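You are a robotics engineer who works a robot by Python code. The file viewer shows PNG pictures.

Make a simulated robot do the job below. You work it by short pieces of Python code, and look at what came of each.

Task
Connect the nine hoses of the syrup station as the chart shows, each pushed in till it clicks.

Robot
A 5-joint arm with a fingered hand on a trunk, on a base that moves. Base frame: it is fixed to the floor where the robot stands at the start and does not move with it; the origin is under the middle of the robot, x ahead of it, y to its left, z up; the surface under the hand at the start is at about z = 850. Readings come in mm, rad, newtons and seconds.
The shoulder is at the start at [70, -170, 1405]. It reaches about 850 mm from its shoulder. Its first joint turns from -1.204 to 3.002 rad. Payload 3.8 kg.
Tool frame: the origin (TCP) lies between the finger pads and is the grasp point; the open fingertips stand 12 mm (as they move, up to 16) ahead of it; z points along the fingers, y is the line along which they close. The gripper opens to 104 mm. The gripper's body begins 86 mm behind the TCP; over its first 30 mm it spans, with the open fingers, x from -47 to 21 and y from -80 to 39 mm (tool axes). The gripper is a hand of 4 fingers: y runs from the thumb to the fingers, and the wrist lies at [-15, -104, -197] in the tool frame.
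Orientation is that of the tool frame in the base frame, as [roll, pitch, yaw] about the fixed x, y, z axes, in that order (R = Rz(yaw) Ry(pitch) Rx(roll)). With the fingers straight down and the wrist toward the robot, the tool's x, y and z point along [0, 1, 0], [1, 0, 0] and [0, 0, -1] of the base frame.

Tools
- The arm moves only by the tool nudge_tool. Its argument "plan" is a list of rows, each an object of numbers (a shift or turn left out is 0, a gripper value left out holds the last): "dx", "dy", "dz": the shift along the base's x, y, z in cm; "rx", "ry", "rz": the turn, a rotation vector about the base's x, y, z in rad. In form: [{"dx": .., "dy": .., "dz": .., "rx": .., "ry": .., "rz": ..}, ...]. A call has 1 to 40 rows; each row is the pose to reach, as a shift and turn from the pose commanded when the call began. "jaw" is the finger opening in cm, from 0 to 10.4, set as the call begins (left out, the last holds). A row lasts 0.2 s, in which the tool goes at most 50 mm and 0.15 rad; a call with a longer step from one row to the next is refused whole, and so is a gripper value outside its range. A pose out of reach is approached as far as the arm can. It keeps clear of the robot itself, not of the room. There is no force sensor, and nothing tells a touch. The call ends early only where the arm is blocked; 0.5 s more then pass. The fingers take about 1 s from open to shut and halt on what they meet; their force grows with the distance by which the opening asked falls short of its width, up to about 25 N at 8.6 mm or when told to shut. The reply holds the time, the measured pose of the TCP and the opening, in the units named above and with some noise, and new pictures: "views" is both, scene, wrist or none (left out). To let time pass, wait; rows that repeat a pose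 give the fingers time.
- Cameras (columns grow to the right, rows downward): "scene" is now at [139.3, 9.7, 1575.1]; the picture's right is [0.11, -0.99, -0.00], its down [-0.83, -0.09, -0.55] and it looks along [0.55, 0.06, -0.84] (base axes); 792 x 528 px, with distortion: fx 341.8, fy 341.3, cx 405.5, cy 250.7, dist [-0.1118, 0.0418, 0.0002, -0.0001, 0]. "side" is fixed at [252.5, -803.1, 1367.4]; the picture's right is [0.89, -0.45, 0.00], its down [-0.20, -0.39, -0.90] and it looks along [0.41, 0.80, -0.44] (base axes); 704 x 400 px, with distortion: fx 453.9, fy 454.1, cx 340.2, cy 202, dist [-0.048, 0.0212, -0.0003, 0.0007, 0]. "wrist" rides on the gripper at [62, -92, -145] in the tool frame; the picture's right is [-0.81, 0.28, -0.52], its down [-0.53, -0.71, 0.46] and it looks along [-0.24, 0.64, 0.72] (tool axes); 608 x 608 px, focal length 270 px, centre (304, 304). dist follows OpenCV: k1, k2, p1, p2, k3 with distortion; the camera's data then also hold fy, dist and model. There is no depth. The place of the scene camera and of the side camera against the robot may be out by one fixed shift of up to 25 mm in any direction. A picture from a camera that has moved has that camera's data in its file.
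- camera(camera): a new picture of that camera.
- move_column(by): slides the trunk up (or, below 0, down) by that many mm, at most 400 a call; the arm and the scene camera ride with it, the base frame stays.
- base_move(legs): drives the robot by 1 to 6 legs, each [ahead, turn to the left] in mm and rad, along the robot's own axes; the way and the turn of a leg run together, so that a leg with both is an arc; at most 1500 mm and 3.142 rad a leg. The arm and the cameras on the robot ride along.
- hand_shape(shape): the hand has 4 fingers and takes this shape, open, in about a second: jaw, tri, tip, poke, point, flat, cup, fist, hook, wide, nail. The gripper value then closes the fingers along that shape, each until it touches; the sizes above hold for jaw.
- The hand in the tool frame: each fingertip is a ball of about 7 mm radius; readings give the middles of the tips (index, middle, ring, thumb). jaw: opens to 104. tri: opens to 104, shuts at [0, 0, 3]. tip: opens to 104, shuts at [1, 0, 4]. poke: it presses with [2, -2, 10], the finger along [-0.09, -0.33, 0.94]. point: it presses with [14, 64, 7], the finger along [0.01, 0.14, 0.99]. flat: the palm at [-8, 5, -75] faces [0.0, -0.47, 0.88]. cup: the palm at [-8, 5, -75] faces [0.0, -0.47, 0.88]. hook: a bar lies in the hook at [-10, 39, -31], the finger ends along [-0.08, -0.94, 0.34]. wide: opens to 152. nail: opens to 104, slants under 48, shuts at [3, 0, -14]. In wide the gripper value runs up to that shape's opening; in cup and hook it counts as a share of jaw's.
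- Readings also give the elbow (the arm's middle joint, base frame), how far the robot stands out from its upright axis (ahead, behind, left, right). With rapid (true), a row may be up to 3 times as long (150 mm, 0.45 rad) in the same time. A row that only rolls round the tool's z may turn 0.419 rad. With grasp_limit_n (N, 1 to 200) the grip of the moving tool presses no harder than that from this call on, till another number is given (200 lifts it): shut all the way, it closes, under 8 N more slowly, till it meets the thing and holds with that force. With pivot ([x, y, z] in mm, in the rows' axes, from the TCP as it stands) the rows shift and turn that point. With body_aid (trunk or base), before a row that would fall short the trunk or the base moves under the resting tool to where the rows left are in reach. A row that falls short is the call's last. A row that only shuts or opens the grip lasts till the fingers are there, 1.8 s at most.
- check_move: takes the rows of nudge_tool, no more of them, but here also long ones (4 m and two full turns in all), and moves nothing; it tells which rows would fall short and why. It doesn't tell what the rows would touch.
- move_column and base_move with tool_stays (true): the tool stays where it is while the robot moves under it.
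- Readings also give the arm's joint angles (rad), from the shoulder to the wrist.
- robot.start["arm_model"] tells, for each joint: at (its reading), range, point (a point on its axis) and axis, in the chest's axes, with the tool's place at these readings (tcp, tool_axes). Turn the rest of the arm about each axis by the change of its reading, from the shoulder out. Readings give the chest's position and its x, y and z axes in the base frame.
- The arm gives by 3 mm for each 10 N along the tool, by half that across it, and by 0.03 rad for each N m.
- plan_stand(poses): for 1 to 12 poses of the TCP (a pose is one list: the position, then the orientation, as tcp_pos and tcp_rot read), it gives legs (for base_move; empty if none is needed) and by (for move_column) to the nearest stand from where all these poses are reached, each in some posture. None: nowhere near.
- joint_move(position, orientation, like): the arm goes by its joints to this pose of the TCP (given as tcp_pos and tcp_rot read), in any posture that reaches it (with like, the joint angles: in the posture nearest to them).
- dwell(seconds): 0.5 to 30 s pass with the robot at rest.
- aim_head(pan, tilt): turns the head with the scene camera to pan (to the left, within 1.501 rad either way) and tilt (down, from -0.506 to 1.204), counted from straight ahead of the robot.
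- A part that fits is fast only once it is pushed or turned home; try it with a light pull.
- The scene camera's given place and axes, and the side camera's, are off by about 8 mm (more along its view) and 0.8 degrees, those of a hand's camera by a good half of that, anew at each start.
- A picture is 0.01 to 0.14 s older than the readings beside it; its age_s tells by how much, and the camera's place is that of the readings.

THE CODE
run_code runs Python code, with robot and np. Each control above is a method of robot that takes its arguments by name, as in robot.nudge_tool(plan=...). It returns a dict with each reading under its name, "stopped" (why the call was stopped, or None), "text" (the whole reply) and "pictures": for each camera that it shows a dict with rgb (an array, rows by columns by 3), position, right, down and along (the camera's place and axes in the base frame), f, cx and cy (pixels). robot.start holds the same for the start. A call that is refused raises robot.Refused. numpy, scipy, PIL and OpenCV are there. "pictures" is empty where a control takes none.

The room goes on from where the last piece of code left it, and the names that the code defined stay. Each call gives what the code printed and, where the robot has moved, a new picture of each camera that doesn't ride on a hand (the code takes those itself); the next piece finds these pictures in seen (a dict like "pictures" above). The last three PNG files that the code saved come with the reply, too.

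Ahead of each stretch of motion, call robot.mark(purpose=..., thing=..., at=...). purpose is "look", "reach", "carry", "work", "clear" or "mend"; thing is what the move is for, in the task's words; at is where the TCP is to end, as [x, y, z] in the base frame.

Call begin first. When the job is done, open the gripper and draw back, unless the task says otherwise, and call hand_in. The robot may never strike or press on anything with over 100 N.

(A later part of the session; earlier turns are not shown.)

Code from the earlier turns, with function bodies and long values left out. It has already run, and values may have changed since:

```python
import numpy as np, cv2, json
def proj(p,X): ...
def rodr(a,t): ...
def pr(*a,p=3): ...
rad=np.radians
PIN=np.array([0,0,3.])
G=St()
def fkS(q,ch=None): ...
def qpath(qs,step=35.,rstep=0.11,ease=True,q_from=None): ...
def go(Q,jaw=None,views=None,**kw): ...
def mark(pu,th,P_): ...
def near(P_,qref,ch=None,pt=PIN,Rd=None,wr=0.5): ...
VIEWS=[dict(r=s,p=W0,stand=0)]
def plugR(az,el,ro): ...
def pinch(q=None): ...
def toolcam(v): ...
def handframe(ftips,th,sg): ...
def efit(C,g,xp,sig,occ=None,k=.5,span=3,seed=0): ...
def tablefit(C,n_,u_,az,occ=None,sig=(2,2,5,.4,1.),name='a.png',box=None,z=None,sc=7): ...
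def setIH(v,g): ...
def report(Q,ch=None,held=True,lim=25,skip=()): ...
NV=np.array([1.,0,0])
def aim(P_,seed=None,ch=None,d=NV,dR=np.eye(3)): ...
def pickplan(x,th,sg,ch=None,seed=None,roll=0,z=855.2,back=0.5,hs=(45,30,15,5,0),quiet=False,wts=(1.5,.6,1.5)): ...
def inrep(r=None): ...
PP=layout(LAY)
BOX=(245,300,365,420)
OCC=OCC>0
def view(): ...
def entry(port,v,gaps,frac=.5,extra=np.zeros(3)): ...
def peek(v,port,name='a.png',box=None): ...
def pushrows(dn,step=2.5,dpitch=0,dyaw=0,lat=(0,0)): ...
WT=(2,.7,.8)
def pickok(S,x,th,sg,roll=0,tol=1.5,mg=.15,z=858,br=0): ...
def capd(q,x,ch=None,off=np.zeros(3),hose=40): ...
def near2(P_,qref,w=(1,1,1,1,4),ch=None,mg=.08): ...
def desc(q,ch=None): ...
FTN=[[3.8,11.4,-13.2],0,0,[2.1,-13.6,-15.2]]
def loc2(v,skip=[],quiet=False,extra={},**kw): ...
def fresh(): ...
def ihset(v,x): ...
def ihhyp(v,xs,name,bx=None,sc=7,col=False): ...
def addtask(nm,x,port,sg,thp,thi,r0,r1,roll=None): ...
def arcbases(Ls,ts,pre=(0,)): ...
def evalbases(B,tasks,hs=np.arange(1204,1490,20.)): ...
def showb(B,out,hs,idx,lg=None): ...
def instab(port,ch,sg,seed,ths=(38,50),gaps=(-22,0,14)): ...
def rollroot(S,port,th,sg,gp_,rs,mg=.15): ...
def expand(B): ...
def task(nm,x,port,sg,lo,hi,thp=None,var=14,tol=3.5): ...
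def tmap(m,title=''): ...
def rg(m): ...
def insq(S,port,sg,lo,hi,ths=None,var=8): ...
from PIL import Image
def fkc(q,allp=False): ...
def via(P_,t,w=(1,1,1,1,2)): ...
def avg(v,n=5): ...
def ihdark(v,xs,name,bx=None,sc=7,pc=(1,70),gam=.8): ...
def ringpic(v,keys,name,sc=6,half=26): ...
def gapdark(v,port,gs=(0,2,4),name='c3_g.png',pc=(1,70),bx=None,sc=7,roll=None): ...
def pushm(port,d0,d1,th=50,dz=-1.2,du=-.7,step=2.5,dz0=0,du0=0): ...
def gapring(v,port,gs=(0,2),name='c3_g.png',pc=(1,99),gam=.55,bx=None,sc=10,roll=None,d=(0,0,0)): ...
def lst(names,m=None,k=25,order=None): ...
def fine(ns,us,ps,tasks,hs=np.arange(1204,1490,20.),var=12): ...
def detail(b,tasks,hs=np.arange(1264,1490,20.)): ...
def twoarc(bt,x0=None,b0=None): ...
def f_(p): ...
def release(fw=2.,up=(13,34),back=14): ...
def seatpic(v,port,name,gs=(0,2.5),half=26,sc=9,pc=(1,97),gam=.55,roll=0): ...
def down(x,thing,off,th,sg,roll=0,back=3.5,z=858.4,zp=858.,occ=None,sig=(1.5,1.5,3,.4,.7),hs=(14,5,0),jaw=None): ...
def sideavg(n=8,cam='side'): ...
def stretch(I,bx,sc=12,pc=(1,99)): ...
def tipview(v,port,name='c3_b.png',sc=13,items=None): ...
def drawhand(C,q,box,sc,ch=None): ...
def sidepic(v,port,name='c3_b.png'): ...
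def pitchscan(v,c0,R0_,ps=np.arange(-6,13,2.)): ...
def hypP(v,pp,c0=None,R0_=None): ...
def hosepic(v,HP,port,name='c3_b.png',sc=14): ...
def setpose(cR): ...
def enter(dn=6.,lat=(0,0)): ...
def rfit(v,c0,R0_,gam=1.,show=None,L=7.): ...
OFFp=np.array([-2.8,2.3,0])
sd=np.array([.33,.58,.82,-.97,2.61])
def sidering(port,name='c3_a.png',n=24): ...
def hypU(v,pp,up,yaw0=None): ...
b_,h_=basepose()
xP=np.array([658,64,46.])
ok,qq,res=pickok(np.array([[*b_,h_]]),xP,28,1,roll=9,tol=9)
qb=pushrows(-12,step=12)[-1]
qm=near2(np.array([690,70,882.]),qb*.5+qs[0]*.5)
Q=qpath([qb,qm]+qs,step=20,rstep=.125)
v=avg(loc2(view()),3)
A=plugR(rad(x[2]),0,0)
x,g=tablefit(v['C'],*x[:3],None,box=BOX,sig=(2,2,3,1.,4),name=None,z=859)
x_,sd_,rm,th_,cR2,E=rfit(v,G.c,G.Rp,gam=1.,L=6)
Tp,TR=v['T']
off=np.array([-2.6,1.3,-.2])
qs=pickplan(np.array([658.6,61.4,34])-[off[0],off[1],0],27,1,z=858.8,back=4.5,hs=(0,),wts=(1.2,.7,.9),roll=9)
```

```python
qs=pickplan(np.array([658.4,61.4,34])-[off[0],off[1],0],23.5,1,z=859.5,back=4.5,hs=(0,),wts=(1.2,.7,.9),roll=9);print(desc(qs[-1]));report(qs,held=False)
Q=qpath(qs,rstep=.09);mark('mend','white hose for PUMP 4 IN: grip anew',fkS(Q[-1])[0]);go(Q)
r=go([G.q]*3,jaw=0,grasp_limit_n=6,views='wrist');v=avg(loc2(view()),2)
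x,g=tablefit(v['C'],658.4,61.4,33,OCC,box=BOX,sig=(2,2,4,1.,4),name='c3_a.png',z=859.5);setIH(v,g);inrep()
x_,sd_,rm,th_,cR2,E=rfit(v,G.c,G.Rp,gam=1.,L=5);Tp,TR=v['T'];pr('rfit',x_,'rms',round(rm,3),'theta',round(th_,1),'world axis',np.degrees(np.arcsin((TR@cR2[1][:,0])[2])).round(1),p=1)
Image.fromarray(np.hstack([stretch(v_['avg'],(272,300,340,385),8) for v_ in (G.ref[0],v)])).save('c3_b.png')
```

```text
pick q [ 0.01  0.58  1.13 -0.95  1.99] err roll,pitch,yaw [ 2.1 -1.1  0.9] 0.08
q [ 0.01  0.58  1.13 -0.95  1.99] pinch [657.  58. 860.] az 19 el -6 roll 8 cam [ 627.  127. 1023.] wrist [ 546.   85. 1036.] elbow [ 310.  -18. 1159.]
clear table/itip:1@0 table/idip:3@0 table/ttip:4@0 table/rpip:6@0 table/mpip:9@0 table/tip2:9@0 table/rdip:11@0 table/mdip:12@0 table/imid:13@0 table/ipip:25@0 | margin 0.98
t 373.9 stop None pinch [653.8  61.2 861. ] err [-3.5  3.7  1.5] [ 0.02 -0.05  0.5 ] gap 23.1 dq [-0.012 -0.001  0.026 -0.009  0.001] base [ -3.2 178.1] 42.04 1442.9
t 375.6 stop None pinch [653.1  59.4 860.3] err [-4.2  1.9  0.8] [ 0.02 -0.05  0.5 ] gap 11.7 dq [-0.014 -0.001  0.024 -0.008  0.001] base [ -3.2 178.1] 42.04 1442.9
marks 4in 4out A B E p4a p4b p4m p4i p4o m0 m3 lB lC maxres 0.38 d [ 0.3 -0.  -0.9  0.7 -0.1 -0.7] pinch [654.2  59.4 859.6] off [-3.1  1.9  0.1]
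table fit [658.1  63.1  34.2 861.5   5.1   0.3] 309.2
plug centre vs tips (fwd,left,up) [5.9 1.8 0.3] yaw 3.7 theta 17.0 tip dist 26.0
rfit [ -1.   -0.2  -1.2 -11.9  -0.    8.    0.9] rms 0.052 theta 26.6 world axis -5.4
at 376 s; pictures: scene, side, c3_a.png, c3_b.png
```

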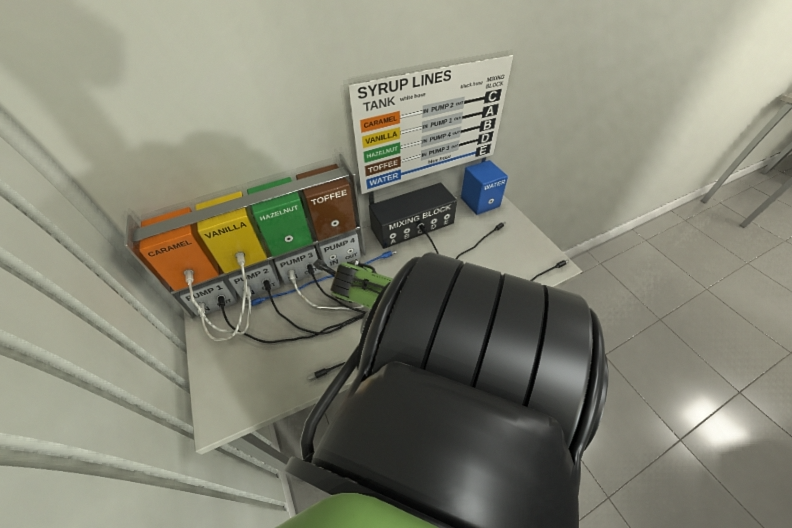

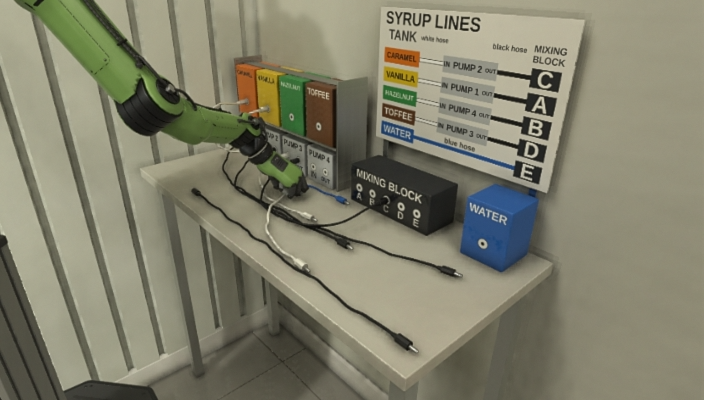

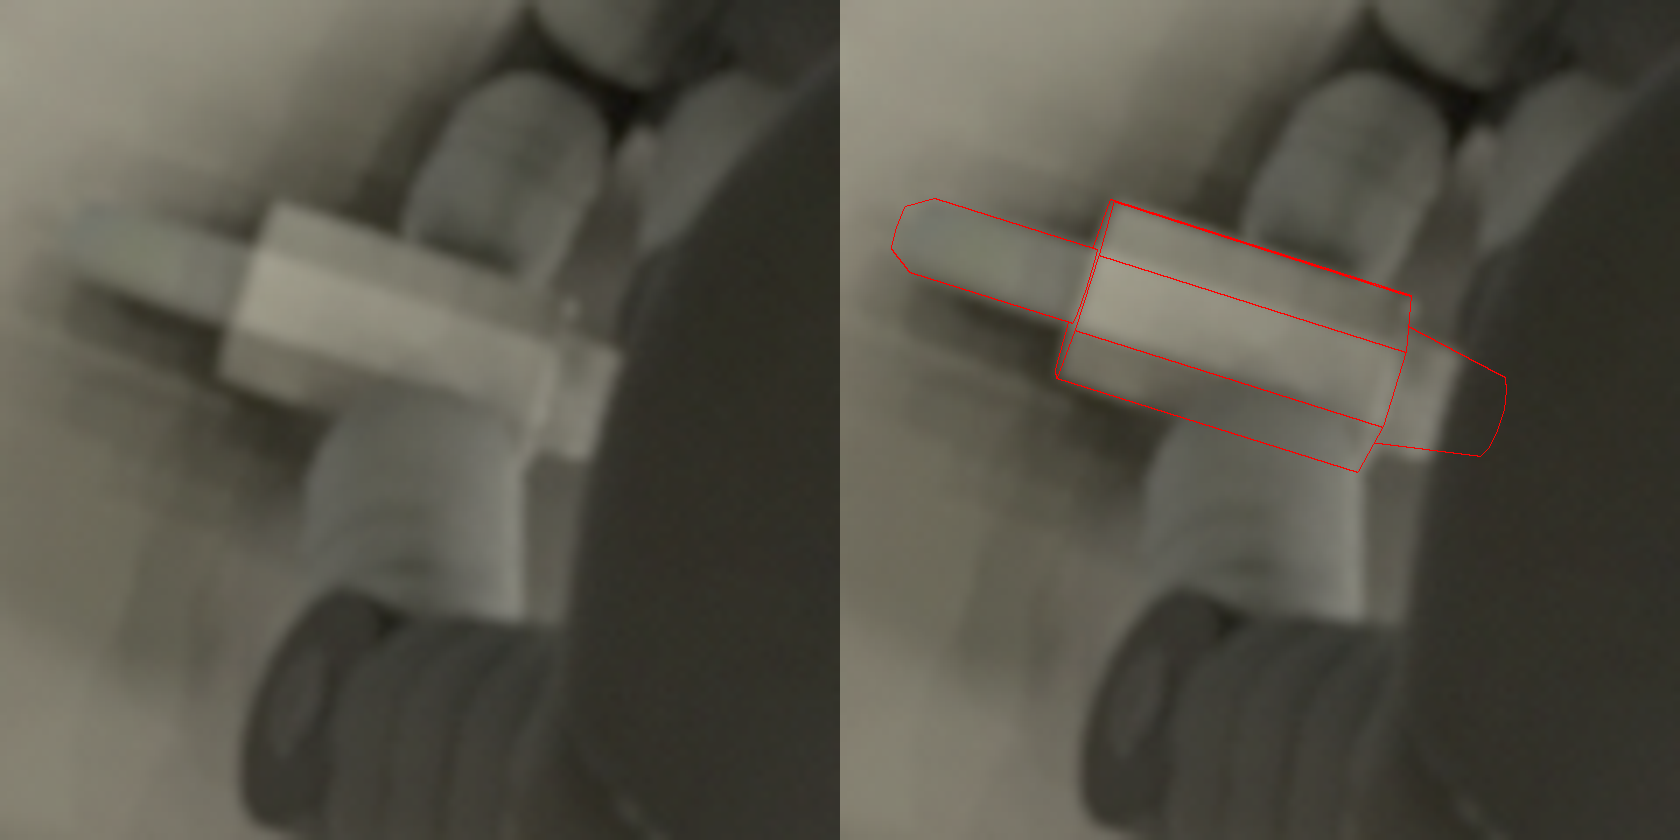

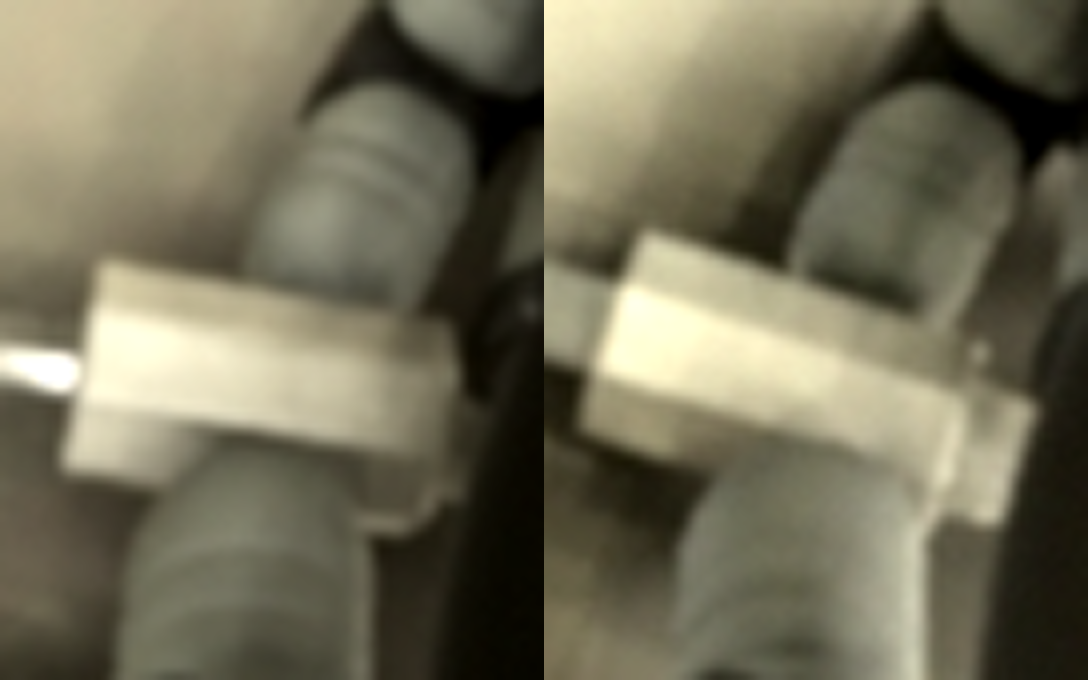

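```python
def hypA(v,th,up=0.,fwd=5.,sf=2.,yaw=0,sy=4.):
    C=toolcam(v);m_,F=handframe(FTN,rad(th),G.sg)
    def g(x):
        R=F@plugR(rad(x[3]),0,0);return m_+R@np.array([x[0],x[1],x[2]]),R@rodr(NV,x[4])
    x,sc_=efit(C,g,[fwd,0,up,yaw,0],[sf,1.2,.03,sy,.1],OCC,k=.5,span=3);return g(x),x,sc_
def tiltfit(v,th=27.,up=0.,bias=1.9,L=5,**kw):
    for i in range(2):
        cR,x,sc_=hypA(v,th,up,**kw);x_,sd_,rm,th2,cR2,E=rfit(v,*cR,gam=1.,L=L);pr('theta',round(th,1),'fit',x,round(sc_),'rfit',x_,'rms',round(rm,3),p=1);th=th-(x_[3]-bias)/.82
    cR,x,sc_=hypA(v,th,up,**kw);pr('-> theta',round(th,1),x,p=1);return cR,th
cR,th_=tiltfit(v,28.,fwd=5.9,yaw=-3);setpose(cR);G.ref=(v,G.c.copy(),G.Rp.copy())
cN=handframe(FTN,rad(th_-1.5),1);G.Rp=cN[1]@plugR(rad(1.),0,0);G.ax=G.Rp[:,0];G.c=cN[0]+5.9*G.ax;G.tip=G.c+28*G.ax
qS=G.q.copy();d3=np.array([1,0,rad(2.)]);d3/=np.linalg.norm(d3);qe,ro,e=aim(PP['4in']-[12,0,0]-OFFp,sd,d=d3);qp,_,_=aim(PP['4in']-[30,0,-1]-OFFp,sd,d=d3);ql=near(pinch(qS)+[2,2,12],qS,wr=1)
Q=qpath([ql,qp,qe],step=20,rstep=.11);report(Q);print(len(Q),desc(qe))
mark('carry','white hose to PUMP 4 IN',fkS(qe)[0]);r=go([qS,qS]+list(Q),grasp_limit_n=13,views='wrist');v=avg(loc2(view()),2)
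cR,th_=tiltfit(v,th_-1,fwd=5.9);setpose(cR);peek(v,'4in','c3_a.png');Image.fromarray(np.hstack([stretch(v_['avg'],(262,300,340,385),8) for v_ in (G.ref[0],v)])).save('c3_b.png')
```

```text
theta 28.0 fit [ 3.9  0.3  0.  -6.8  0.1] 284 rfit [ 0.8 -0.1 -1.2  1.1  0.   8.3  1. ] rms 0.028
theta 29.0 fit [ 4.6  0.4  0.  -7.7  0.2] 281 rfit [ 0.2 -0.1 -0.7  3.   0.   8.2  0.9] rms 0.044
-> theta 27.6 [ 4.   0.3 -0.  -6.4  0.1]
clear table/itip:7@0 table/plug:8@0 rack/ntip:8@9 table/idip:10@0 table/ttip:10@0 table/rpip:12@0 table/ntip:13@0 table/mpip:15@0 table/tip2:15@0 table/rdip:17@0 table/mdip:18@0 table/imid:20@0 | margin 0.5
10 q [ 0.3   0.54  0.92 -1.21  2.47] pinch [706.  77. 894.] az 0 el 1 roll 17 cam [ 707.  125. 1068.] wrist [ 616.  137. 1075.] elbow [ 364.   46. 1174.]
t 378.5 stop None pinch [703.5  80.6 894.2] err [-2.1  3.6 -0. ] [-0.09 -0.06  0.41] gap 10.5 dq [-0.014 -0.     0.029 -0.012  0.003] base [ -3.2 178.1] 42.04 1442.9
marks 4in 4out p3b p4a p4b p4m p4i maxres 0.3 d [-0.1 -0.4 -0.5  1.2 -0.9  0.2] pinch [703.1  79.  894.2] off [-2.5  1.9  0. ]
theta 26.6 fit [ 4.5  1.6  0.  -2.5  0.1] 211 rfit [ 0.  -0.1 -0.6  3.2 -0.   8.   0.9] rms 0.05
theta 25.1 fit [ 4.7  1.7 -0.  -1.5  0.1] 214 rfit [-0.2 -0.2 -0.5  1.7 -0.   8.   0.9] rms 0.052
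-> theta 25.4 [ 4.7  1.7 -0.  -1.7  0.1]
tip-port (if unmoved in hand) [-12.9  -0.2   0.5] axis [-2.4  1.9]
at 379 s; pictures: scene, side, c3_a.png, c3_b.png
```

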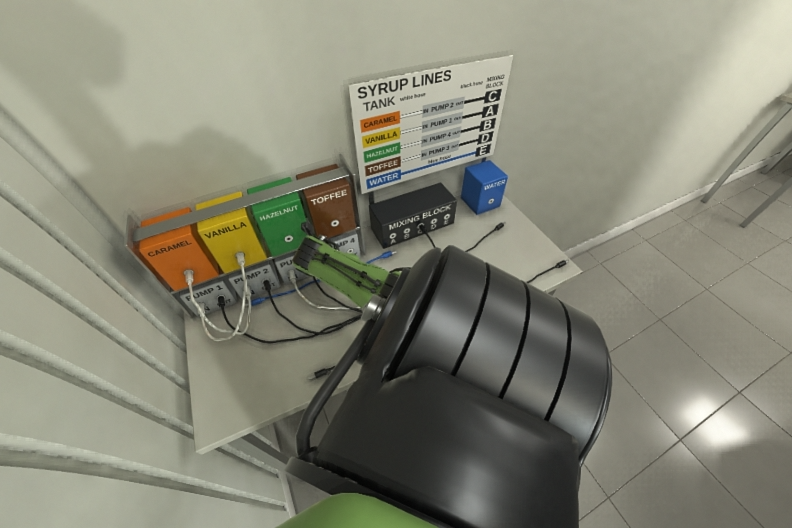

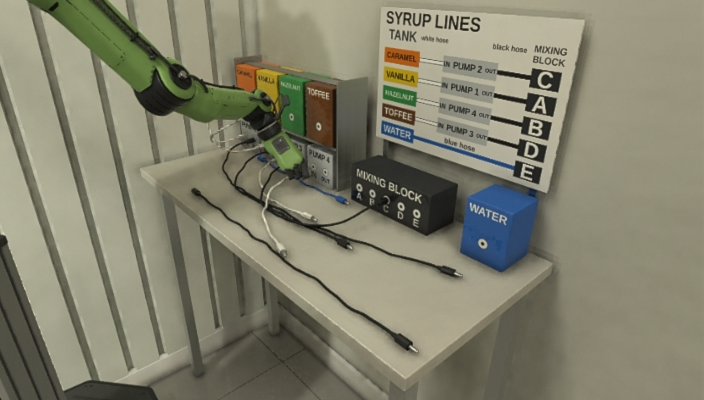

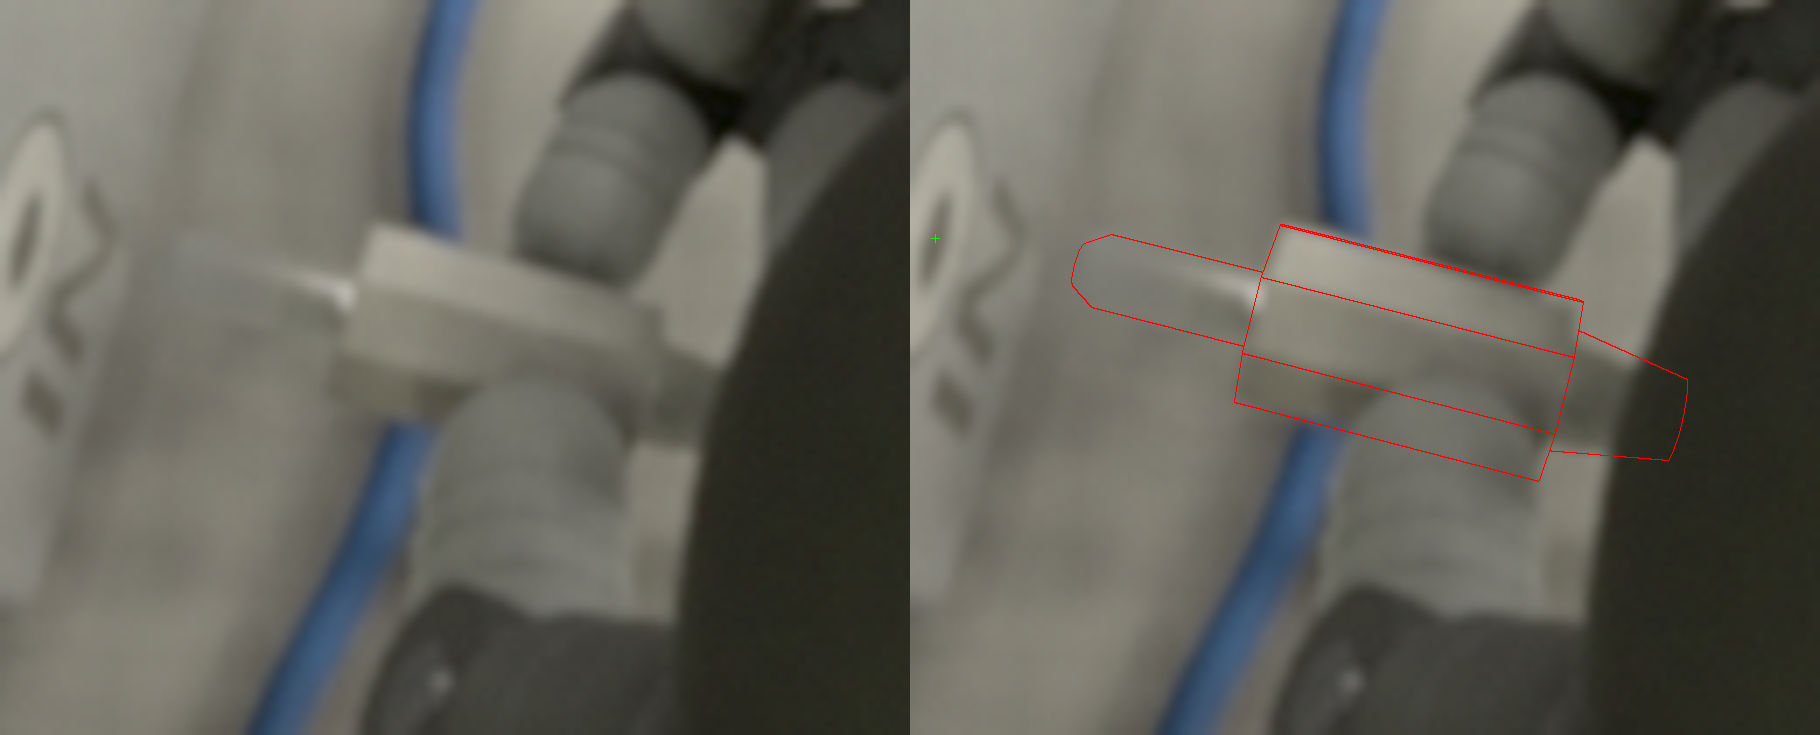

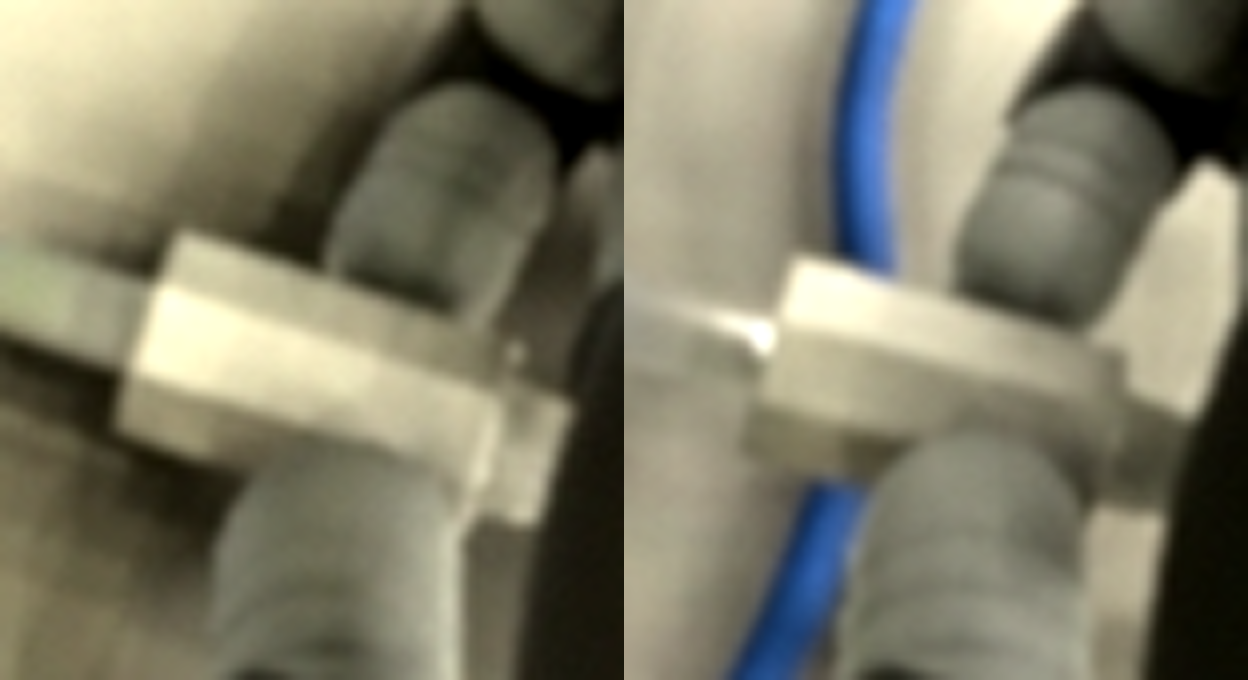

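```python
import inspect
ims=[]
for vv in VIEWS[-5:]:
    print(vv['r']['time_s'],vv['r']['finger_gap'],vv['r']['fingertips'][0],vv['r']['fingertips'][3])
    ims.append(stretch(vv.get('avg',vv['C']['rgb'].astype(float)),(250,310,350,450),4,(1,99)))
Image.fromarray(np.hstack(ims)).save('c3_a.png')
```

```text
367.6 10.5 [3.0, 10.9, -14.0] [1.4, -15.0, -14.6]
370.1 11.1 [3.2, 11.2, -15.0] [3.4, -14.9, -15.1]
372.1 22.6 [3.0, 18.7, -12.3] [2.3, -19.3, -15.3]
375.6 11.7 [2.5, 12.0, -13.6] [2.8, -13.8, -16.6]
378.5 10.5 [2.5, 12.0, -13.6] [2.1, -13.7, -15.7]
at 379 s; pictures: c3_a.png
```

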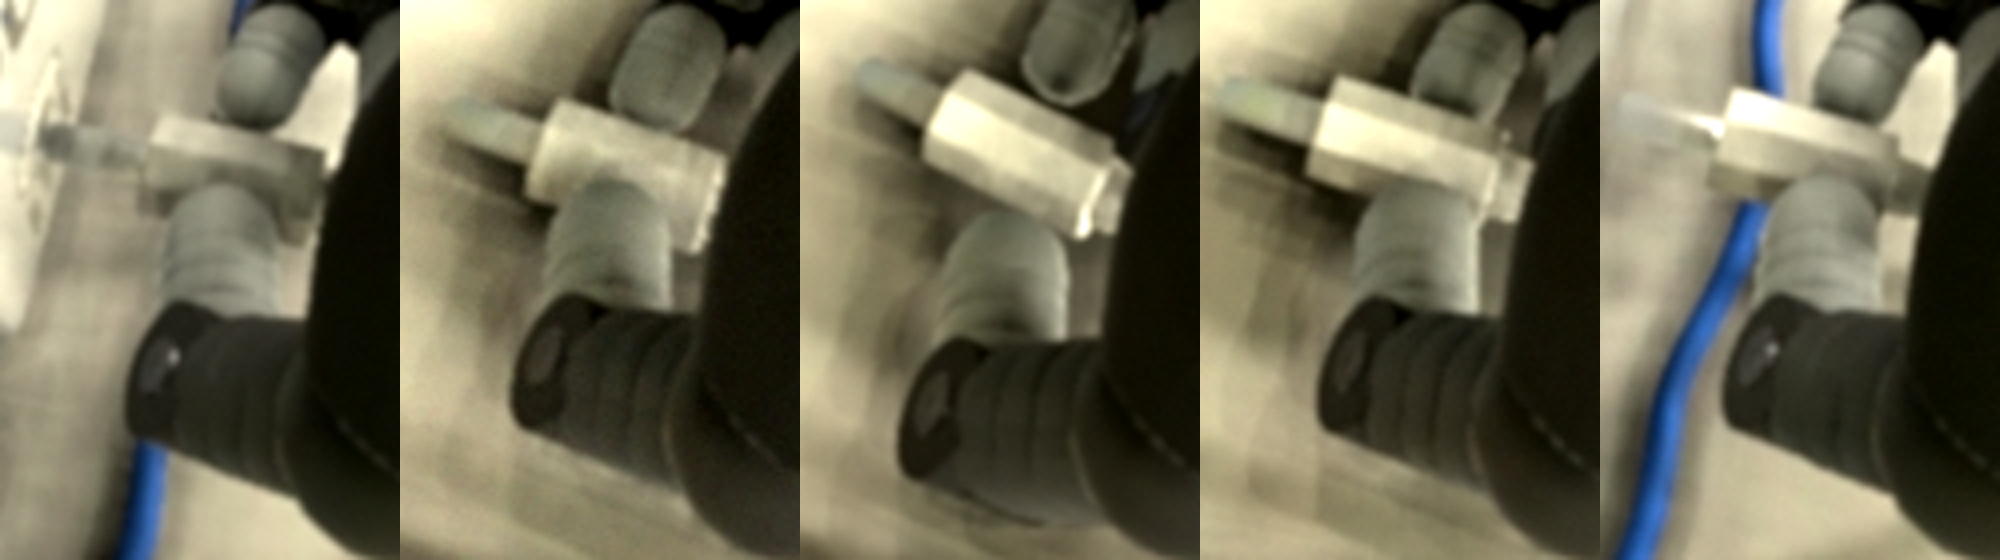

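```python
v=avg(fresh(),2)
for up_ in (0,-1.5,-3):
    cR,th_=tiltfit(v,25.5,up=up_)
    c_,R_=cR;Tp,TR=v['T'];pr('up',up_,'tip-port',Tp+TR@(c_+28*R_[:,0])-PP['4in'],p=1)
ims=[stretch(vv['avg'],(250,310,350,450),6,(1,99)) for vv in (VIEWS[-3],VIEWS[-2],v)]
Image.fromarray(np.hstack(ims)).save('c3_a.png')
```

```text
marks 4in 4out p3b p4a p4b p4m p4i maxres 0.23 d [-0.2 -0.5 -0.5  1.  -1.3  0.1] pinch [702.9  78.8 894. ] off [-2.7  1.7 -0.2]
theta 25.5 fit [ 4.8  1.8 -0.  -2.2  0.1] 218 rfit [ 0.1 -0.4 -0.2  5.5 -0.1  8.   0.8] rms 0.051
theta 21.1 fit [ 5.4  1.7 -0.   1.4  0.1] 223 rfit [-0.5 -0.4 -0.3 -0.5 -0.1  7.9  0.8] rms 0.054
-> theta 24.0 [ 5.1  1.8 -0.  -1.1  0.1]
up 0 tip-port [-12.7  -0.2   1.2]
theta 25.5 fit [ 4.9  0.8 -1.5 -1.7  0.1] 219 rfit [ 0.  -0.2 -0.5  3.4 -0.   8.1  0.8] rms 0.05
theta 23.7 fit [ 5.   0.7 -1.5 -0.7  0.1] 222 rfit [-0.2 -0.2 -0.4  1.1 -0.   8.   0.8] rms 0.052
-> theta 24.7 [ 5.   0.7 -1.5 -1.4  0.1]
up -1.5 tip-port [-12.8  -0.7  -1. ]
theta 25.5 fit [ 4.9 -0.3 -3.  -2.1  0.1] 217 rfit [ 0.2 -0.1 -0.6  3.8  0.   8.2  0.8] rms 0.055
theta 23.2 fit [ 4.9 -0.3 -3.  -0.4  0.1] 221 rfit [-0.  -0.1 -0.4  0.4  0.   8.1  0.9] rms 0.05
-> theta 25.0 [ 5.  -0.3 -3.  -1.7  0.1]
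up -3 tip-port [-12.7  -1.3  -3. ]
at 379 s; pictures: c3_a.png
```

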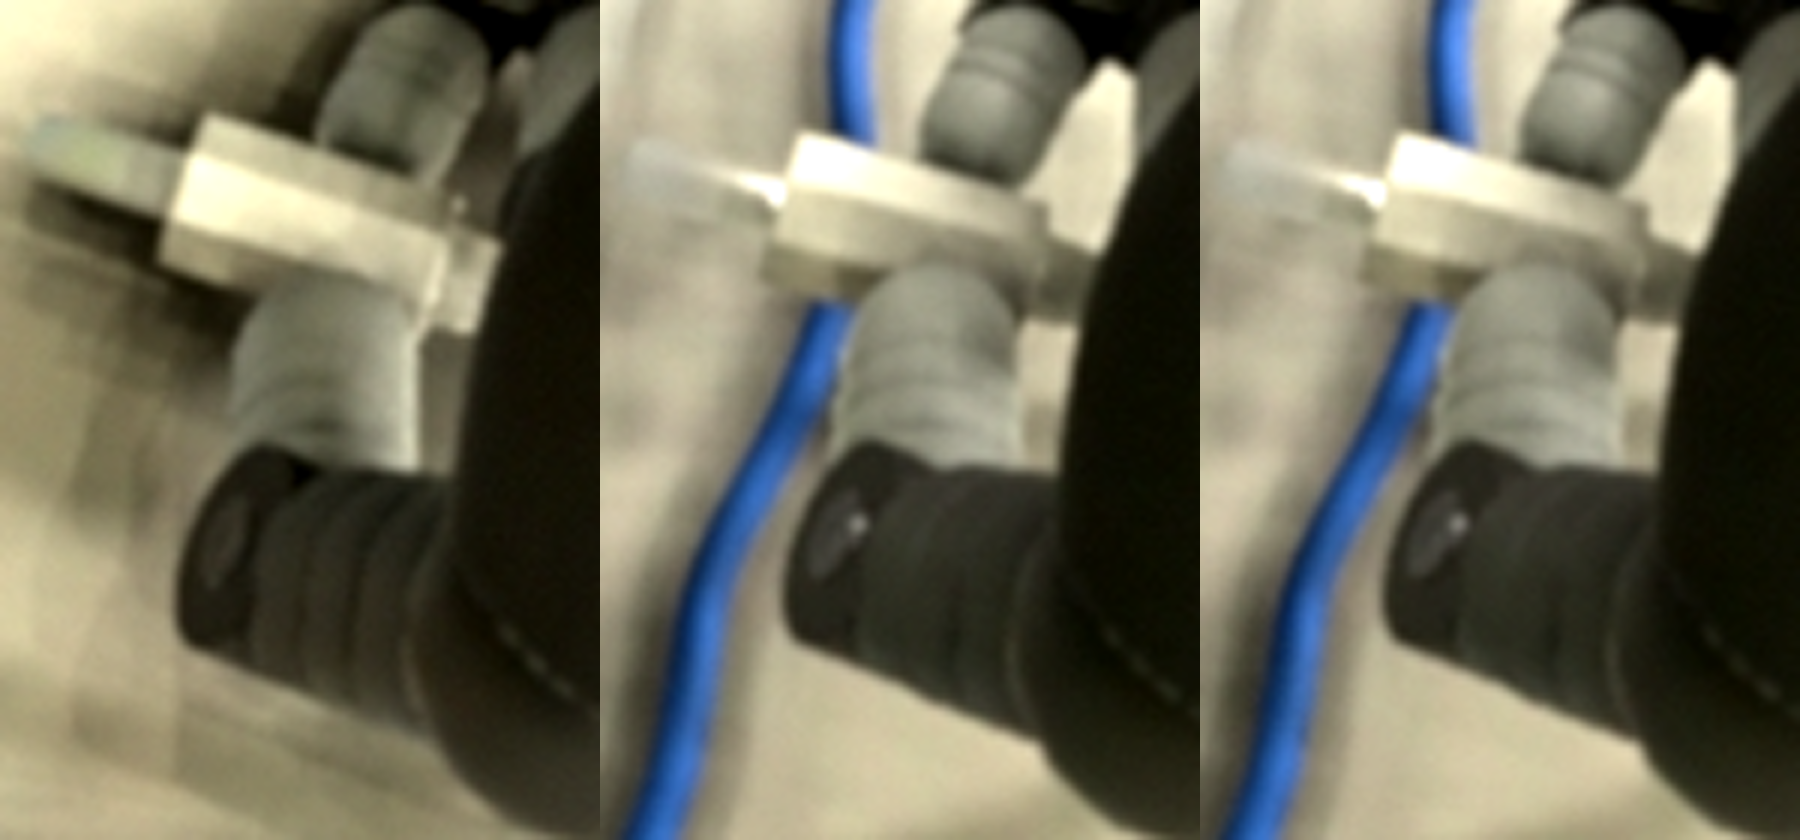

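```python
Cs_=sideavg(30)
uv=proj(Cs_,[PP['4in']])[0];u0=uv.round().astype(int);bx=(u0[0]-30,u0[1]-20,u0[0]+15,u0[1]+20)
im=stretch(Cs_['avg'],bx,20,(0,100));im2=im.copy()
Tp,TR=v['T']
for up_,colr in ((0,(255,0,0)),(-3,(0,255,0))):
    cR,th_=tiltfit(v,24.5,up=up_);c_,R_=cR
    for s_ in (-12.7,12.7,16,20,24,28):
        a_=(proj(Cs_,[Tp+TR@(c_+s_*R_[:,0])])[0]-[bx[0],bx[1]]+.5)*20;cv2.circle(im2,tuple(a_.round().astype(int).tolist()),2,colr,-1)
t=np.linspace(0,2*np.pi,50)
for k in ('4in','4out'):
  for R2 in (3.8,10.8):
    for a_ in (proj(Cs_,PP[k]+np.c_[0*t,R2*np.cos(t),R2*np.sin(t)])-[bx[0],bx[1]]+.5)*20: cv2.circle(im2,tuple(a_.round().astype(int).tolist()),1,(0,255,255),-1)
Image.fromarray(np.hstack([im,im2])).save('c3_a.png')
```

```text
theta 24.5 fit [ 5.   1.8  0.  -1.4  0.1] 219 rfit [-0.1 -0.4 -0.2  4.2 -0.1  8.   0.8] rms 0.052
theta 21.7 fit [ 5.2  1.9 -0.   0.2  0.2] 221 rfit [-0.4 -0.3  0.1  0.7 -0.1  8.   0.8] rms 0.053
-> theta 23.2 [ 5.1  1.9  0.  -0.8  0.1]
theta 24.5 fit [ 5.  -0.3 -3.  -1.3  0.1] 219 rfit [ 0.  -0.1 -0.4  2.1  0.   8.2  0.8] rms 0.049
theta 24.3 fit [ 4.9 -0.3 -3.  -1.1  0.1] 219 rfit [ 0.  -0.1 -0.4  1.8  0.   8.1  0.8] rms 0.049
-> theta 24.4 [ 4.9 -0.3 -3.  -1.1  0.1]
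at 379 s; pictures: c3_a.png
```

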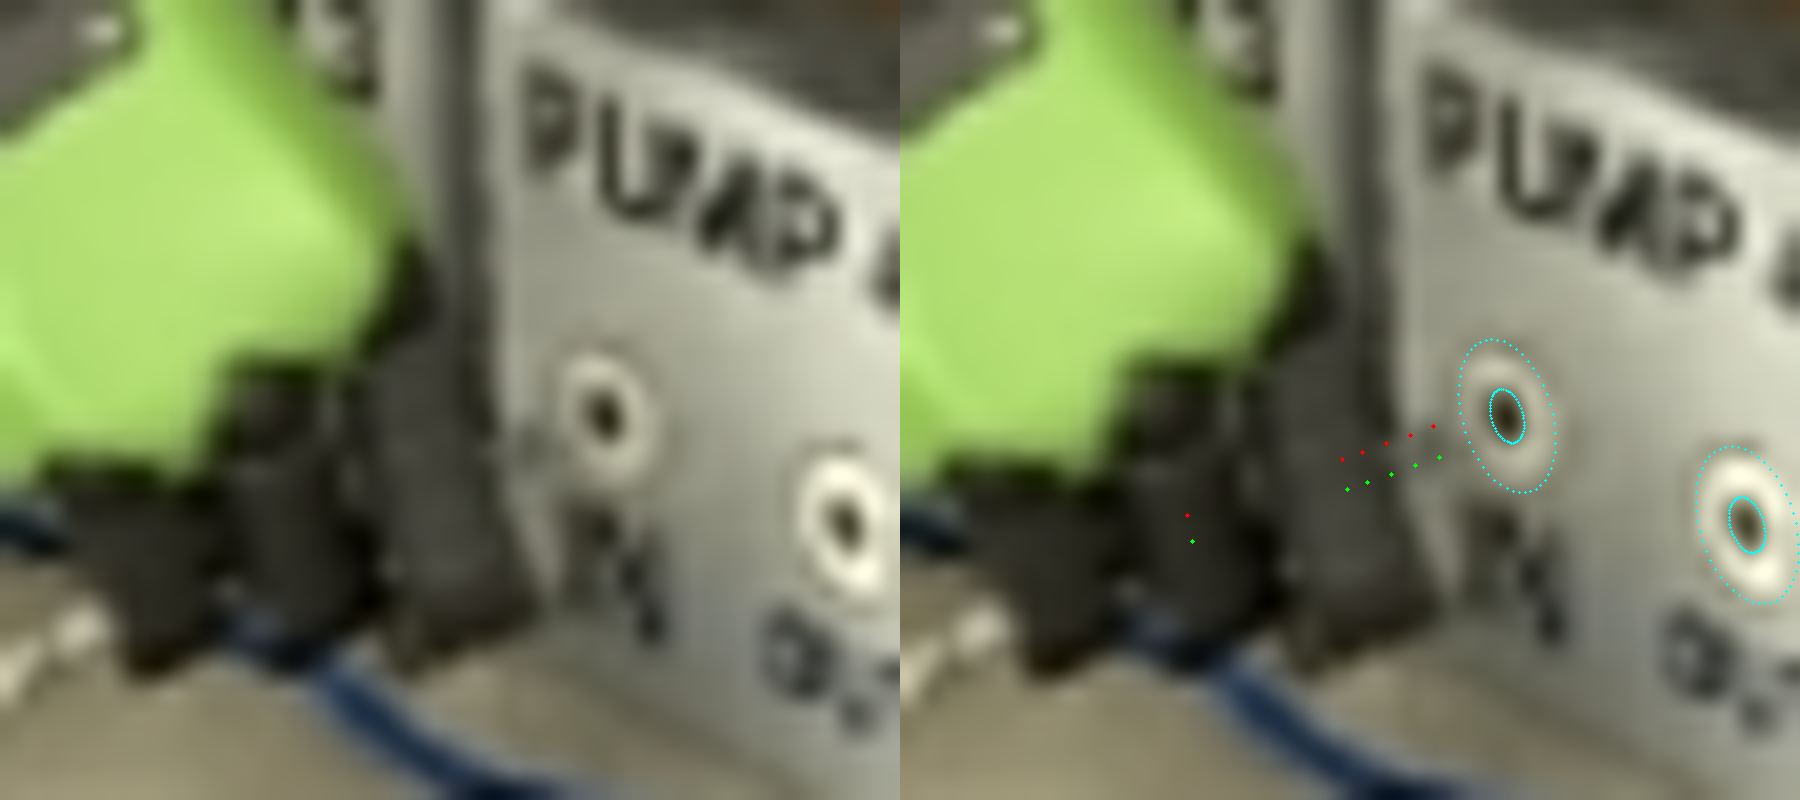

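```python
bx=(u0[0]-9,u0[1]-6,u0[0]+5,u0[1]+8)
A_=Cs_['avg'];print(uv,bx);print(A_.mean(2)[bx[1]:bx[3],bx[0]:bx[2]].round().astype(int))
print((A_[...,2]/A_[...,0]*100)[bx[1]:bx[3],bx[0]:bx[2]].round().astype(int))
w_=A_[bx[1]:bx[3],bx[0]:bx[2]];im=cv2.resize((np.clip((w_-70)/(170-70),0,1)*255).astype(np.uint8),None,fx=60,fy=60,interpolation=cv2.INTER_CUBIC);im2=im.copy()
for up_,colr in ((0,(255,0,0)),(-1.5,(255,255,0)),(-3,(0,255,0))):
    cR,x_,s_=hypA(v,24.3,up_);c_,R_=cR
    for s_ in (16,20,24,28):
        a_=(proj(Cs_,[Tp+TR@(c_+s_*R_[:,0])])[0]-[bx[0],bx[1]]+.5)*60;cv2.circle(im2,tuple(a_.round().astype(int).tolist()),4,colr,-1)
for R2 in (3.8,10.8):
    for a_ in (proj(Cs_,PP['4in']+np.c_[0*t,R2*np.cos(t),R2*np.sin(t)])-[bx[0],bx[1]]+.5)*60: cv2.circle(im2,tuple(a_.round().astype(int).tolist()),2,(0,255,255),-1)
Image.fromarray(np.hstack([im,im2])).save('c3_a.png')
```

```text
[312.83 166.29] (np.int64(304), np.int64(160), np.int64(318), np.int64(174))
[[ 41  57  53  67 101 102 103 105 107 110 112 114 116 119]
 [ 37  52  50  65 101 102 103 105 107 111 111 112 114 116]
 [ 44  50  44  63 102 102 102 102 100 106 105 108 112 115]
 [ 52  49  47  66 106 106 102  97 104  92  96 106 110 111]
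 [ 51  48  41  63 105 105  97 114 129 125 106 100 108 110]
 [ 53  47  41  60 103 103  93 108  96  93 123 103 105 109]
 [ 52  48  40  50  98  98  91 104  69  47 113 114 102 105]
 [ 53  52  44  45  82  76  85  98  83  50 107 112  95  99]
 [ 54  52  49  61  75  69  77  86 107 107 123 110  93  99]
 [ 54  52  47  50  73  77  83  86  96 111 113  97  94 100]
 [ 54  54  49  48  77  88  82  76  81  88  91  88  96 101]
 [ 57  56  52  48  69  87  78  59  56  62  86  88  93  96]
 [ 57  55  52  48  56  87  82  57  44  41  77  72  85  93]
 [ 57  56  54  52  50  77  85  58  50  53  62  59  78  92]]
[[84 90 88 89 91 90 90 90 90 90 90 90 91 91]
 [84 89 88 88 91 90 90 90 90 90 90 90 90 91]
 [88 89 86 88 91 90 90 89 89 89 89 90 90 90]
 [89 89 86 88 91 90 89 88 88 86 88 89 90 90]
 [90 88 84 87 91 90 89 89 89 89 88 88 90 90]
 [90 88 84 87 92 91 88 88 86 85 89 88 89 91]
 [89 88 84 86 92 91 89 89 82 73 88 89 89 90]
 [89 89 86 85 91 89 89 89 86 75 87 88 88 90]
 [90 89 88 89 91 89 88 88 89 87 89 88 88 90]
 [89 89 88 87 90 90 89 88 88 88 88 87 89 90]
 [90 90 88 87 90 91 89 88 87 87 88 88 89 90]
 [90 90 89 87 89 90 89 85 84 85 89 89 90 90]
 [90 90 89 87 87 90 89 85 82 82 90 89 90 90]
 [91 90 89 88 86 89 90 86 85 87 89 89 91 91]]
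at 379 s; pictures: c3_a.png
```

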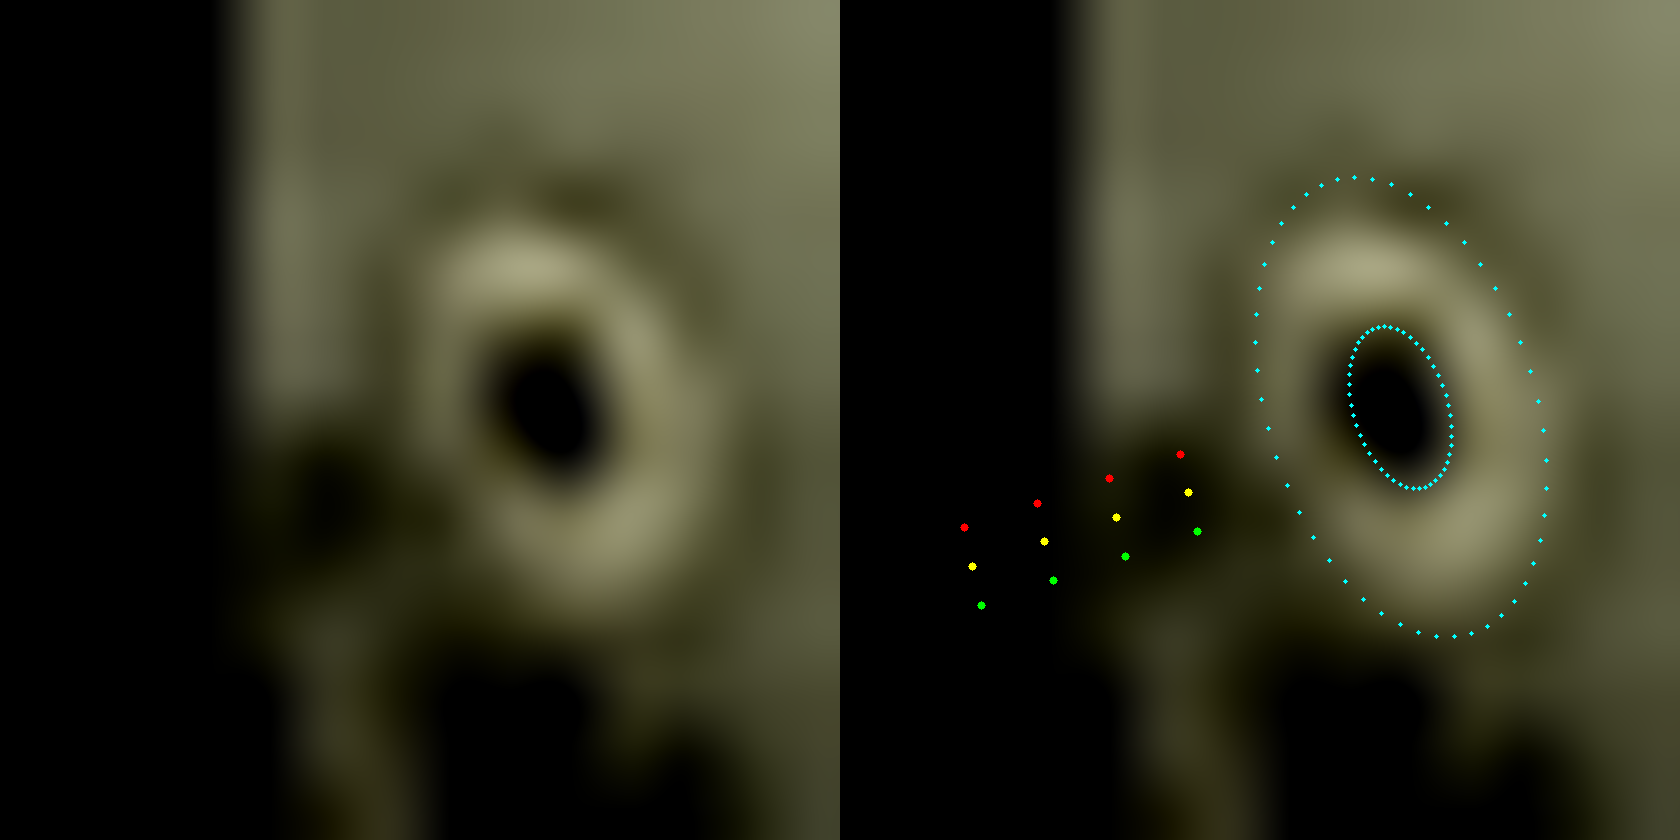

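```python
cR,x_,s_=hypA(v,24.5,-1.3);G.c,G.Rp=cR;G.ax=G.Rp[:,0];G.tip=G.c+28*G.ax;inrep()
Tp,TR=v['T'];pr('tip-port',Tp+TR@G.tip-PP['4in'],'axis',np.degrees((TR@G.ax)[1:]),p=1)
Q=entry('4in',v,[9,5.5,2.5],frac=.4);report(Q) if False else None
print(Q-G.q)
mark('carry','white hose plug to P4 IN',fkS(Q[-1])[0]);r=go(Q,views='wrist')
v=avg(loc2(view()),3)
cR,x_,s_=hypA(v,24.5,-1.3);pr(x_,s_,p=1);Tp,TR=v['T'];pr('tip-port (kept)',Tp+TR@G.tip-PP['4in'],'(refit)',Tp+TR@(cR[0]+28*cR[1][:,0])-PP['4in'],p=1)
tipview(v,'4in')
Cs_=sidering('4in')
```

```text
plug centre vs tips (fwd,left,up) [ 5.7  1.1 -1.5] yaw 1.4 theta 24.3 tip dist 25.8
tip-port [-12.8  -0.6  -0.6] axis [-2.2  2.9]
[[ 0.03  0.   -0.03 -0.   -0.04]
 [ 0.04  0.   -0.06  0.01 -0.04]
 [ 0.06  0.   -0.08  0.02 -0.05]]
t 380.0 stop None pinch [713.4  78.7 896.4] err [-2.4  1.5  0.9] [-0.17 -0.31  0.35] gap 10.4 dq [-0.019  0.     0.034 -0.016  0.005] base [ -3.2 178.1] 42.04 1442.9
marks 4in p3b p4a p4b p4m maxres 0.41 d [ 0.7  0.2 -0.7 -0.7 -2.4 -0.5] pinch [712.8  78.4 895.6] off [-3.   1.2  0.1]
[ 5.2  1.4 -1.3 -2.   0.1] 208.72545235993294
tip-port (kept) [-2.9 -0.6  0.4] (refit) [-2.6 -0.5  0.4]
[312.83 166.29] (np.int64(304), np.int64(158), np.int64(320), np.int64(174))
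[[ 33  47  80  97  95  96  98 101 102 103 106 111 113]
 [ 48  48  67  98  97  96  99 100 100  99 101 105 106]
 [ 46  52  62  94  94  90  94  97  97  96  98 102 104]
 [ 53  52  56  80  87  94  85  89  95  95  96 100 102]
 [ 53  51  51  69 100 110 111  94  89  93  96 100 103]
 [ 52  54  51  63  97  84  80 101  88  91  95 100 102]
 [ 55  56  52  55  83  66  46  90  95  89  91  97 100]
 [ 55  54  51  48  60  57  46  83  91  82  88  95  97]
 [ 54  53  53  51  48  58  79  93  91  84  89  95  97]
 [ 56  53  52  49  46  65  86  89  81  84  90  95  95]
 [ 54  53  52  48  42  55  69  74  73  82  88  92  92]
 [ 52  53  52  52  44  45  56  74  74  78  83  86  87]
 [ 52  59  54  51  47  43  39  69  63  72  80  84  86]]
at 381 s; pictures: scene, side, c3_b.png, c3_a.png
```

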